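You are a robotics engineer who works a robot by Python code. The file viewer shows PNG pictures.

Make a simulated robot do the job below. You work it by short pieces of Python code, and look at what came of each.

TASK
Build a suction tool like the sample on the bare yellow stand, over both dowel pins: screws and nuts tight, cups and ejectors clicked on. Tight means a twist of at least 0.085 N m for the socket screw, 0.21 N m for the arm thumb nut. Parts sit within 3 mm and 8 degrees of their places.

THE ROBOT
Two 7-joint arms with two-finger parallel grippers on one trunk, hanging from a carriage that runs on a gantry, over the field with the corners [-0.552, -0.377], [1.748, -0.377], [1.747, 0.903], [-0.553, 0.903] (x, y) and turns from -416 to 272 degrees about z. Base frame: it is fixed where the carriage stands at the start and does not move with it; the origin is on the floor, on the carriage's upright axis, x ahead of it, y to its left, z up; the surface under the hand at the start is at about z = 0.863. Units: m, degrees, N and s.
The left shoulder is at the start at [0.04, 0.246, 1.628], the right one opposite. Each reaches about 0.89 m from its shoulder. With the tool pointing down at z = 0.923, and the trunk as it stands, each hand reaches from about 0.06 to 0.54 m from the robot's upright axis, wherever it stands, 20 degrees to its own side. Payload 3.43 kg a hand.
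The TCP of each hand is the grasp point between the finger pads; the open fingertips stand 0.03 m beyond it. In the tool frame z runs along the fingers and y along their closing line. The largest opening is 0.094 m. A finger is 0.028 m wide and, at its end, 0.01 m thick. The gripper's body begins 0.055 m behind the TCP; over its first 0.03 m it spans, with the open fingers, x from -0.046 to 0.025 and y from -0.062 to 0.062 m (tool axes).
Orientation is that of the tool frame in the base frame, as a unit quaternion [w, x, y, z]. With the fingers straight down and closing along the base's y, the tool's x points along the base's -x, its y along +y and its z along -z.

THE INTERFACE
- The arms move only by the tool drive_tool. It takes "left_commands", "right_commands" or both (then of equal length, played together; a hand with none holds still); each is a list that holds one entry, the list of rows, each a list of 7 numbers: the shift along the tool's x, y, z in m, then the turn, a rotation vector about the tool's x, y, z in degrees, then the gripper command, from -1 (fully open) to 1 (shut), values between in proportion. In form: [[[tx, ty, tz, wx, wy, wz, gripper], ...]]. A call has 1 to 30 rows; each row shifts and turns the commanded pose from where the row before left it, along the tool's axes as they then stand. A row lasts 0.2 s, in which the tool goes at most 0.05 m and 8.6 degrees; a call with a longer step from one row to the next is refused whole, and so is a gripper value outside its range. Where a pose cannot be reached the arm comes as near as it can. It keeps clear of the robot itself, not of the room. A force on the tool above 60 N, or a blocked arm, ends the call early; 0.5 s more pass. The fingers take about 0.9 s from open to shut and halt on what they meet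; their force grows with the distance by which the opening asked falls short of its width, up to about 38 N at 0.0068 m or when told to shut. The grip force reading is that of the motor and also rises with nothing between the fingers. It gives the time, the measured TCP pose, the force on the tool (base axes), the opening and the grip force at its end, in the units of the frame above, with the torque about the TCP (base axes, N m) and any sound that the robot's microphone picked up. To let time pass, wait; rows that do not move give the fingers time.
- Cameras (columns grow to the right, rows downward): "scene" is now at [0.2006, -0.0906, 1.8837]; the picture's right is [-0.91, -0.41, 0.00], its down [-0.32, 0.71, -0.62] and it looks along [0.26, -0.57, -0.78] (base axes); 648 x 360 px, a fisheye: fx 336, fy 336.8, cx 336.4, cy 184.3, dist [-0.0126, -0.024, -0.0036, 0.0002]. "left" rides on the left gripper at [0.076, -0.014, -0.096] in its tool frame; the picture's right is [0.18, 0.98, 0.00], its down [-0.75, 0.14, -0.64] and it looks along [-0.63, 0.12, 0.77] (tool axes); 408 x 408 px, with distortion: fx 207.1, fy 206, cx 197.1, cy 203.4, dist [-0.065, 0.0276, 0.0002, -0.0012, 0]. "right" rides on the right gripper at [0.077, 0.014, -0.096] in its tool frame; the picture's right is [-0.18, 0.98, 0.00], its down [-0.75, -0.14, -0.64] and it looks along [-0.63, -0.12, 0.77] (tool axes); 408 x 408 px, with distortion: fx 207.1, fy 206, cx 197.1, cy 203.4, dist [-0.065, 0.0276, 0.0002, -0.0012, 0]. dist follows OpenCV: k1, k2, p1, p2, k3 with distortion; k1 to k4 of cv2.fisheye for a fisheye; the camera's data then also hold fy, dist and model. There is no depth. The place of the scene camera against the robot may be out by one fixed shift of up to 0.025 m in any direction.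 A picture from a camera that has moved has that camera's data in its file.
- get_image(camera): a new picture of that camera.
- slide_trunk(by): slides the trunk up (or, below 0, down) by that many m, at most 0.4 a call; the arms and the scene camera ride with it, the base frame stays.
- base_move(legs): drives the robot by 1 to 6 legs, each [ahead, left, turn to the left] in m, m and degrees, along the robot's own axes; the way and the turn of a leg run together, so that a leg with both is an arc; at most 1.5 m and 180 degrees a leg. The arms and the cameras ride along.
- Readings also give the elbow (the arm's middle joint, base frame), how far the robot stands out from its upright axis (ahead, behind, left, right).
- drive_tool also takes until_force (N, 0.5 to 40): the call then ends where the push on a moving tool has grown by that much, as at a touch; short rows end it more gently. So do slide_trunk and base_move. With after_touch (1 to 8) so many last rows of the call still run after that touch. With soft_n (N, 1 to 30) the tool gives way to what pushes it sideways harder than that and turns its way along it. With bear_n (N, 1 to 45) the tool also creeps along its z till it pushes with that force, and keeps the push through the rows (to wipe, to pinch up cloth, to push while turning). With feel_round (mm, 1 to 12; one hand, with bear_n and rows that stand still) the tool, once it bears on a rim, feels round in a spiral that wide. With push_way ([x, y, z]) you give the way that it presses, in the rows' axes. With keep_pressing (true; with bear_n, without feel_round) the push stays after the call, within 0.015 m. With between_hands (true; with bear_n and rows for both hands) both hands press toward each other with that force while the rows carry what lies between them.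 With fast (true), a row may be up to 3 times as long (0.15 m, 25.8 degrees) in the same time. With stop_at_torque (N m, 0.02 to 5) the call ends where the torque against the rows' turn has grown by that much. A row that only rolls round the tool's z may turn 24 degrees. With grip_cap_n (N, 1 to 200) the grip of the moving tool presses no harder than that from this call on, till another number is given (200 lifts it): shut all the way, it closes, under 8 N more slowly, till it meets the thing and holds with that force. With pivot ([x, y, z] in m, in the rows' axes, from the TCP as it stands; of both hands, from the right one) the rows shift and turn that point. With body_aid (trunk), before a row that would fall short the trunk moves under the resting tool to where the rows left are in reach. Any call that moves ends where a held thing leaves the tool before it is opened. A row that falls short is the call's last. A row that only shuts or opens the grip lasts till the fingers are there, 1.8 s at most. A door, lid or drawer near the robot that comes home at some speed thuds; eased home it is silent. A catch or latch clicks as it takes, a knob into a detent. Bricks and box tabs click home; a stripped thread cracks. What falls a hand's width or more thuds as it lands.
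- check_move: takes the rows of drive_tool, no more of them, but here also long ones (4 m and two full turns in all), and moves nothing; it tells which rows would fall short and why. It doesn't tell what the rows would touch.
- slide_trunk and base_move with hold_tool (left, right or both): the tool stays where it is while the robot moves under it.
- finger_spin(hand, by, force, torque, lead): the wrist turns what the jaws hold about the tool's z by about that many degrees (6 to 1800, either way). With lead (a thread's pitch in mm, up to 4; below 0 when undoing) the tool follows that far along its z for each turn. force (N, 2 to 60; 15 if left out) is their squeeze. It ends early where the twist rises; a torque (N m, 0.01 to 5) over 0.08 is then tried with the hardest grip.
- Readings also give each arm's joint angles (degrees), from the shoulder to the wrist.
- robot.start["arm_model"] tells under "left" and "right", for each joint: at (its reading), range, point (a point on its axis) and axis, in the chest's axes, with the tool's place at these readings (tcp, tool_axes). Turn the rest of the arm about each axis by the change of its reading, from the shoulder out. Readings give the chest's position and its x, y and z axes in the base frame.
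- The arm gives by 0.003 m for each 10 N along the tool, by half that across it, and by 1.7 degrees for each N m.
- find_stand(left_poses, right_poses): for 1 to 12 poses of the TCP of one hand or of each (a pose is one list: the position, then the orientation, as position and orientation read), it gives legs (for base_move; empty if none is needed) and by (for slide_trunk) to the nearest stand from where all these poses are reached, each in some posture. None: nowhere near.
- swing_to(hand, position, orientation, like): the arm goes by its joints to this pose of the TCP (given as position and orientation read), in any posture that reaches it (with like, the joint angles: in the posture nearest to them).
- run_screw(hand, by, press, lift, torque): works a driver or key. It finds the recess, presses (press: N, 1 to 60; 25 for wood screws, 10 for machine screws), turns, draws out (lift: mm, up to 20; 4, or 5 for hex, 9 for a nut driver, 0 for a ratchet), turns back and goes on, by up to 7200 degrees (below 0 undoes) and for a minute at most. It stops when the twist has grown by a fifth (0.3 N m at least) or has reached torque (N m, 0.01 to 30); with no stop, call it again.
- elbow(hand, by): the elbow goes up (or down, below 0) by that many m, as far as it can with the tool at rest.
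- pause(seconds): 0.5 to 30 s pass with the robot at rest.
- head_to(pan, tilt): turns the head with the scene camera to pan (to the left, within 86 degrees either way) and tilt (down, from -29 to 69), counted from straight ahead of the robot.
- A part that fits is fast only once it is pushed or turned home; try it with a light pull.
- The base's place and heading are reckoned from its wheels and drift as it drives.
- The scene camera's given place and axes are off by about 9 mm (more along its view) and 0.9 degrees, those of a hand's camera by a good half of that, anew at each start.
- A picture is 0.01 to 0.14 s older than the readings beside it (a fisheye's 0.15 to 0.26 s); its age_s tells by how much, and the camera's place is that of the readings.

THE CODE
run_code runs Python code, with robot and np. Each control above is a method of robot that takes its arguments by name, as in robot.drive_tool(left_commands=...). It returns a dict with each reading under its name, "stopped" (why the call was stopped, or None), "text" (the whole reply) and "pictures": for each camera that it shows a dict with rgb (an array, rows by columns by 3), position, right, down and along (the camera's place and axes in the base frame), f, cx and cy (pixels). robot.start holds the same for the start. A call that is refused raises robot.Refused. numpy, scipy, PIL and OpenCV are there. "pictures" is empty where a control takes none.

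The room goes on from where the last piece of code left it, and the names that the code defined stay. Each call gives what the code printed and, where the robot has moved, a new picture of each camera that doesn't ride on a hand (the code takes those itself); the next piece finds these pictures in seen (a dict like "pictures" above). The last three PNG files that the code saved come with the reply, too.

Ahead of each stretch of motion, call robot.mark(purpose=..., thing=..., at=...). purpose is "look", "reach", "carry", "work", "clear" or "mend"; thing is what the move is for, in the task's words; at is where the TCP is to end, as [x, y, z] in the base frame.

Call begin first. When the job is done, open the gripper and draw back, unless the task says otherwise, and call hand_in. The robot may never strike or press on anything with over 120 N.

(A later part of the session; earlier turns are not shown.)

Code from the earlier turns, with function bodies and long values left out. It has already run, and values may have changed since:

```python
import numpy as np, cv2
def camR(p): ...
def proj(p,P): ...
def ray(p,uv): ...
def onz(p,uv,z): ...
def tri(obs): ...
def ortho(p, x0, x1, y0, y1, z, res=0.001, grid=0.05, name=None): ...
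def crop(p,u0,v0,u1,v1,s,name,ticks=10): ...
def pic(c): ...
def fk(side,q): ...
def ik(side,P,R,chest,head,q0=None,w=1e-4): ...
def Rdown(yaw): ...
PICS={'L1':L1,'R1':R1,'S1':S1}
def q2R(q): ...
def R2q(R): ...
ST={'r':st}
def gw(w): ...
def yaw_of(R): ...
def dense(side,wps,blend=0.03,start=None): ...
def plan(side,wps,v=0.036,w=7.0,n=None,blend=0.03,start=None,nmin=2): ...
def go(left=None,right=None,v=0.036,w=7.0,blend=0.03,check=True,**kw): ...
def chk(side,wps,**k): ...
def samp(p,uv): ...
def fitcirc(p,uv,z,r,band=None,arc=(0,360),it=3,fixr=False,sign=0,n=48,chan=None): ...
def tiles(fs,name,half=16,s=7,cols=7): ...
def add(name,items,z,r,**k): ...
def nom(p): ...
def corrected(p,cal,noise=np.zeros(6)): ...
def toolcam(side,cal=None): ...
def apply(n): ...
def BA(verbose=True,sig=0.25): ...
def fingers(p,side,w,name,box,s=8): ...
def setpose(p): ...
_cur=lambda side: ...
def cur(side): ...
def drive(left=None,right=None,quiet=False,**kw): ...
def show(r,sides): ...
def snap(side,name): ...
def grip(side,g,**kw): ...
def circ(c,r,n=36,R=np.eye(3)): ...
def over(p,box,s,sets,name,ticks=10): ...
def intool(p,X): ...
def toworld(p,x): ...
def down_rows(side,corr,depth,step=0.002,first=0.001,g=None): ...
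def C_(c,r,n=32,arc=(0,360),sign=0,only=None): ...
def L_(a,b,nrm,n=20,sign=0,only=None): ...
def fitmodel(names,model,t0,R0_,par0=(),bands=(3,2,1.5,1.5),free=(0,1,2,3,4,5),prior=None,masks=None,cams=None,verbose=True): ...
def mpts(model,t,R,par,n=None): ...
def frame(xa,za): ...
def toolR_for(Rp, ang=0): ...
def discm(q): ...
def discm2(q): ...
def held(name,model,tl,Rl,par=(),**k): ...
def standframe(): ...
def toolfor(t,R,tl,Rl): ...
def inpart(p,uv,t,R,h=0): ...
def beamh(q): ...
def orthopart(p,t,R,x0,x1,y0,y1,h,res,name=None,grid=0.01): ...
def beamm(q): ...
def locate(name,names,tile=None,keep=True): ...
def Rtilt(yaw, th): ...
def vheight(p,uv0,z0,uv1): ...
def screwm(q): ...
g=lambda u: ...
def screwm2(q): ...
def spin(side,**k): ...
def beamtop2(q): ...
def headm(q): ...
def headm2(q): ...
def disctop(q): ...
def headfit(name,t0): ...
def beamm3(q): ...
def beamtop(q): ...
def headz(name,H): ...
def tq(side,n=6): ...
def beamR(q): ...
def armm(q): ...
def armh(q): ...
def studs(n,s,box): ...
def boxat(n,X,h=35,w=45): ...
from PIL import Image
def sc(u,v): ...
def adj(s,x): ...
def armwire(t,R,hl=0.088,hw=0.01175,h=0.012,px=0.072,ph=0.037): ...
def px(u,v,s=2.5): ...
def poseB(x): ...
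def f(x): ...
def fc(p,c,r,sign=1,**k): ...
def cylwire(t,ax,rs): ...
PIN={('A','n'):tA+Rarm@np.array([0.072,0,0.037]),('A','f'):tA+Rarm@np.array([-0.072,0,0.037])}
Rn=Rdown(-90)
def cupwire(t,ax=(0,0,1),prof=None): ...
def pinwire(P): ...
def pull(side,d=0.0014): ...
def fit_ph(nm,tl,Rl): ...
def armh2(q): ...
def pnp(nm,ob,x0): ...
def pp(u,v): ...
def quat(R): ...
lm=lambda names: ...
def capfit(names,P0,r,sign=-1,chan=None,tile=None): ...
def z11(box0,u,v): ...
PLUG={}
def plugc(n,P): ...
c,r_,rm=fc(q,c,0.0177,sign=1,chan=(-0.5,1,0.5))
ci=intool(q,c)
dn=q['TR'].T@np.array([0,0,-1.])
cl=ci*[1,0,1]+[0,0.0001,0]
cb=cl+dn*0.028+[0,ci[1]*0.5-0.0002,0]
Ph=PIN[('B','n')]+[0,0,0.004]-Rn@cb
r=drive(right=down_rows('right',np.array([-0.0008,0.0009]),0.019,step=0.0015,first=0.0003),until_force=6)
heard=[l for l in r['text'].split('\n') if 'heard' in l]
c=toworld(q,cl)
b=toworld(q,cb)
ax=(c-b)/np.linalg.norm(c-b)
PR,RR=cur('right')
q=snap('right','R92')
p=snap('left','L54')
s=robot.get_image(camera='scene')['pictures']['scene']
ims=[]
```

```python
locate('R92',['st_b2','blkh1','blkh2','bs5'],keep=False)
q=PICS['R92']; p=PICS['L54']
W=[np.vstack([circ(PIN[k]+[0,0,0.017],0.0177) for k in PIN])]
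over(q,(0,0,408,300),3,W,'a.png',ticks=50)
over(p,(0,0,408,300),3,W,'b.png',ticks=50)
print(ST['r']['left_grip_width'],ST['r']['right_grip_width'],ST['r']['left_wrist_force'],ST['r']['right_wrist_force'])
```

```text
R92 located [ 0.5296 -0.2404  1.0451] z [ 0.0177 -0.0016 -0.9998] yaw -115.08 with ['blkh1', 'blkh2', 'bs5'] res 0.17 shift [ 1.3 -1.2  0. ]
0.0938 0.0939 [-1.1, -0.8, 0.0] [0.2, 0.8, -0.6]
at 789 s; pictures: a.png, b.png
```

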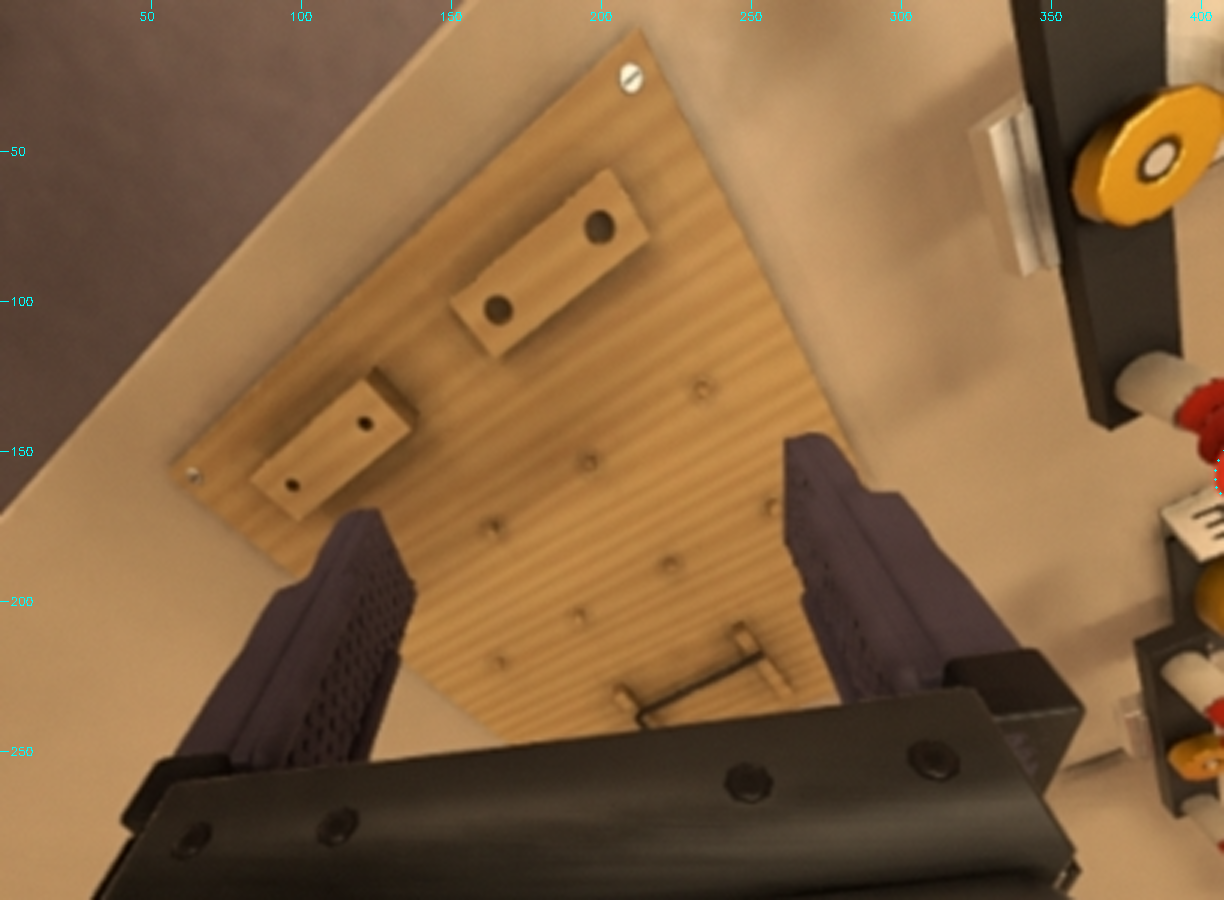

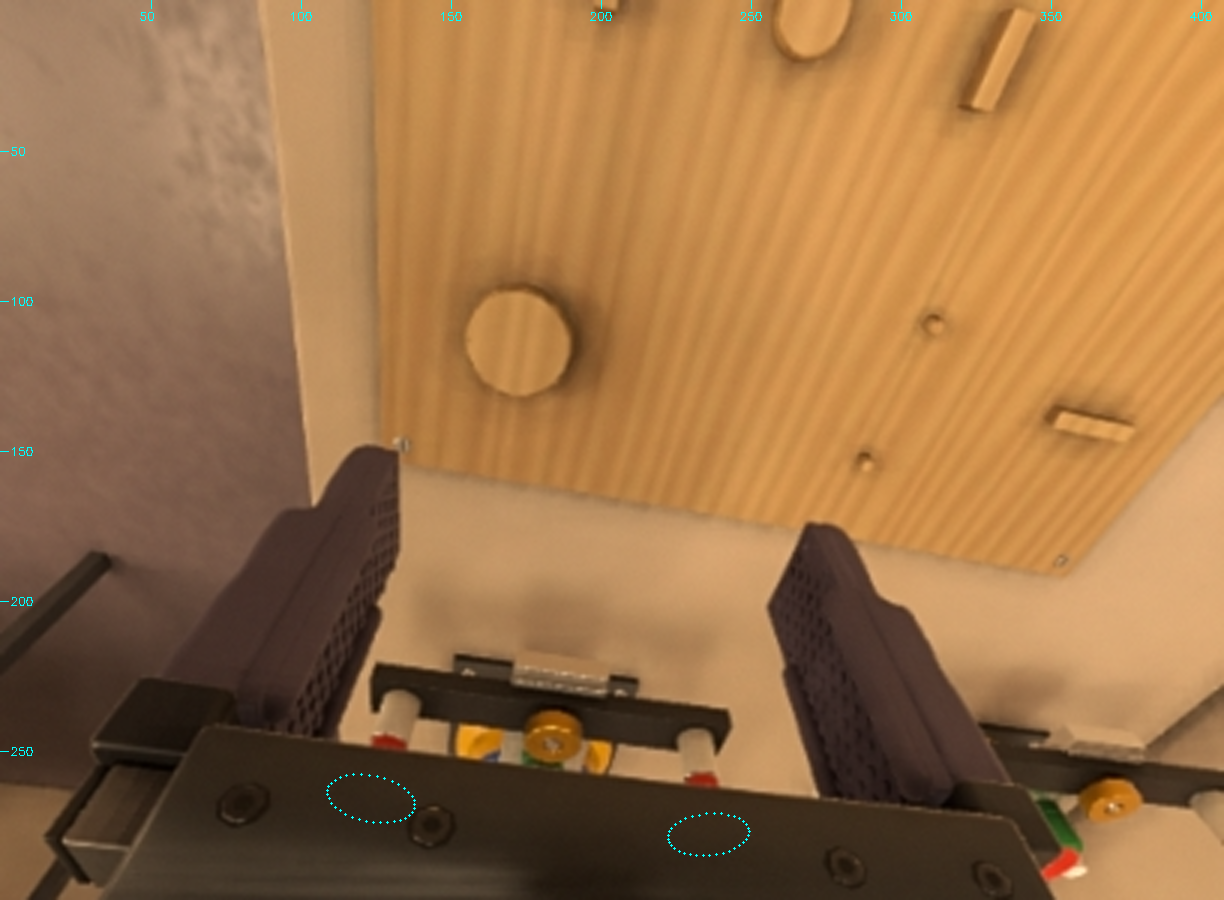

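Request:
hand_in()

```text
Handed in.
```

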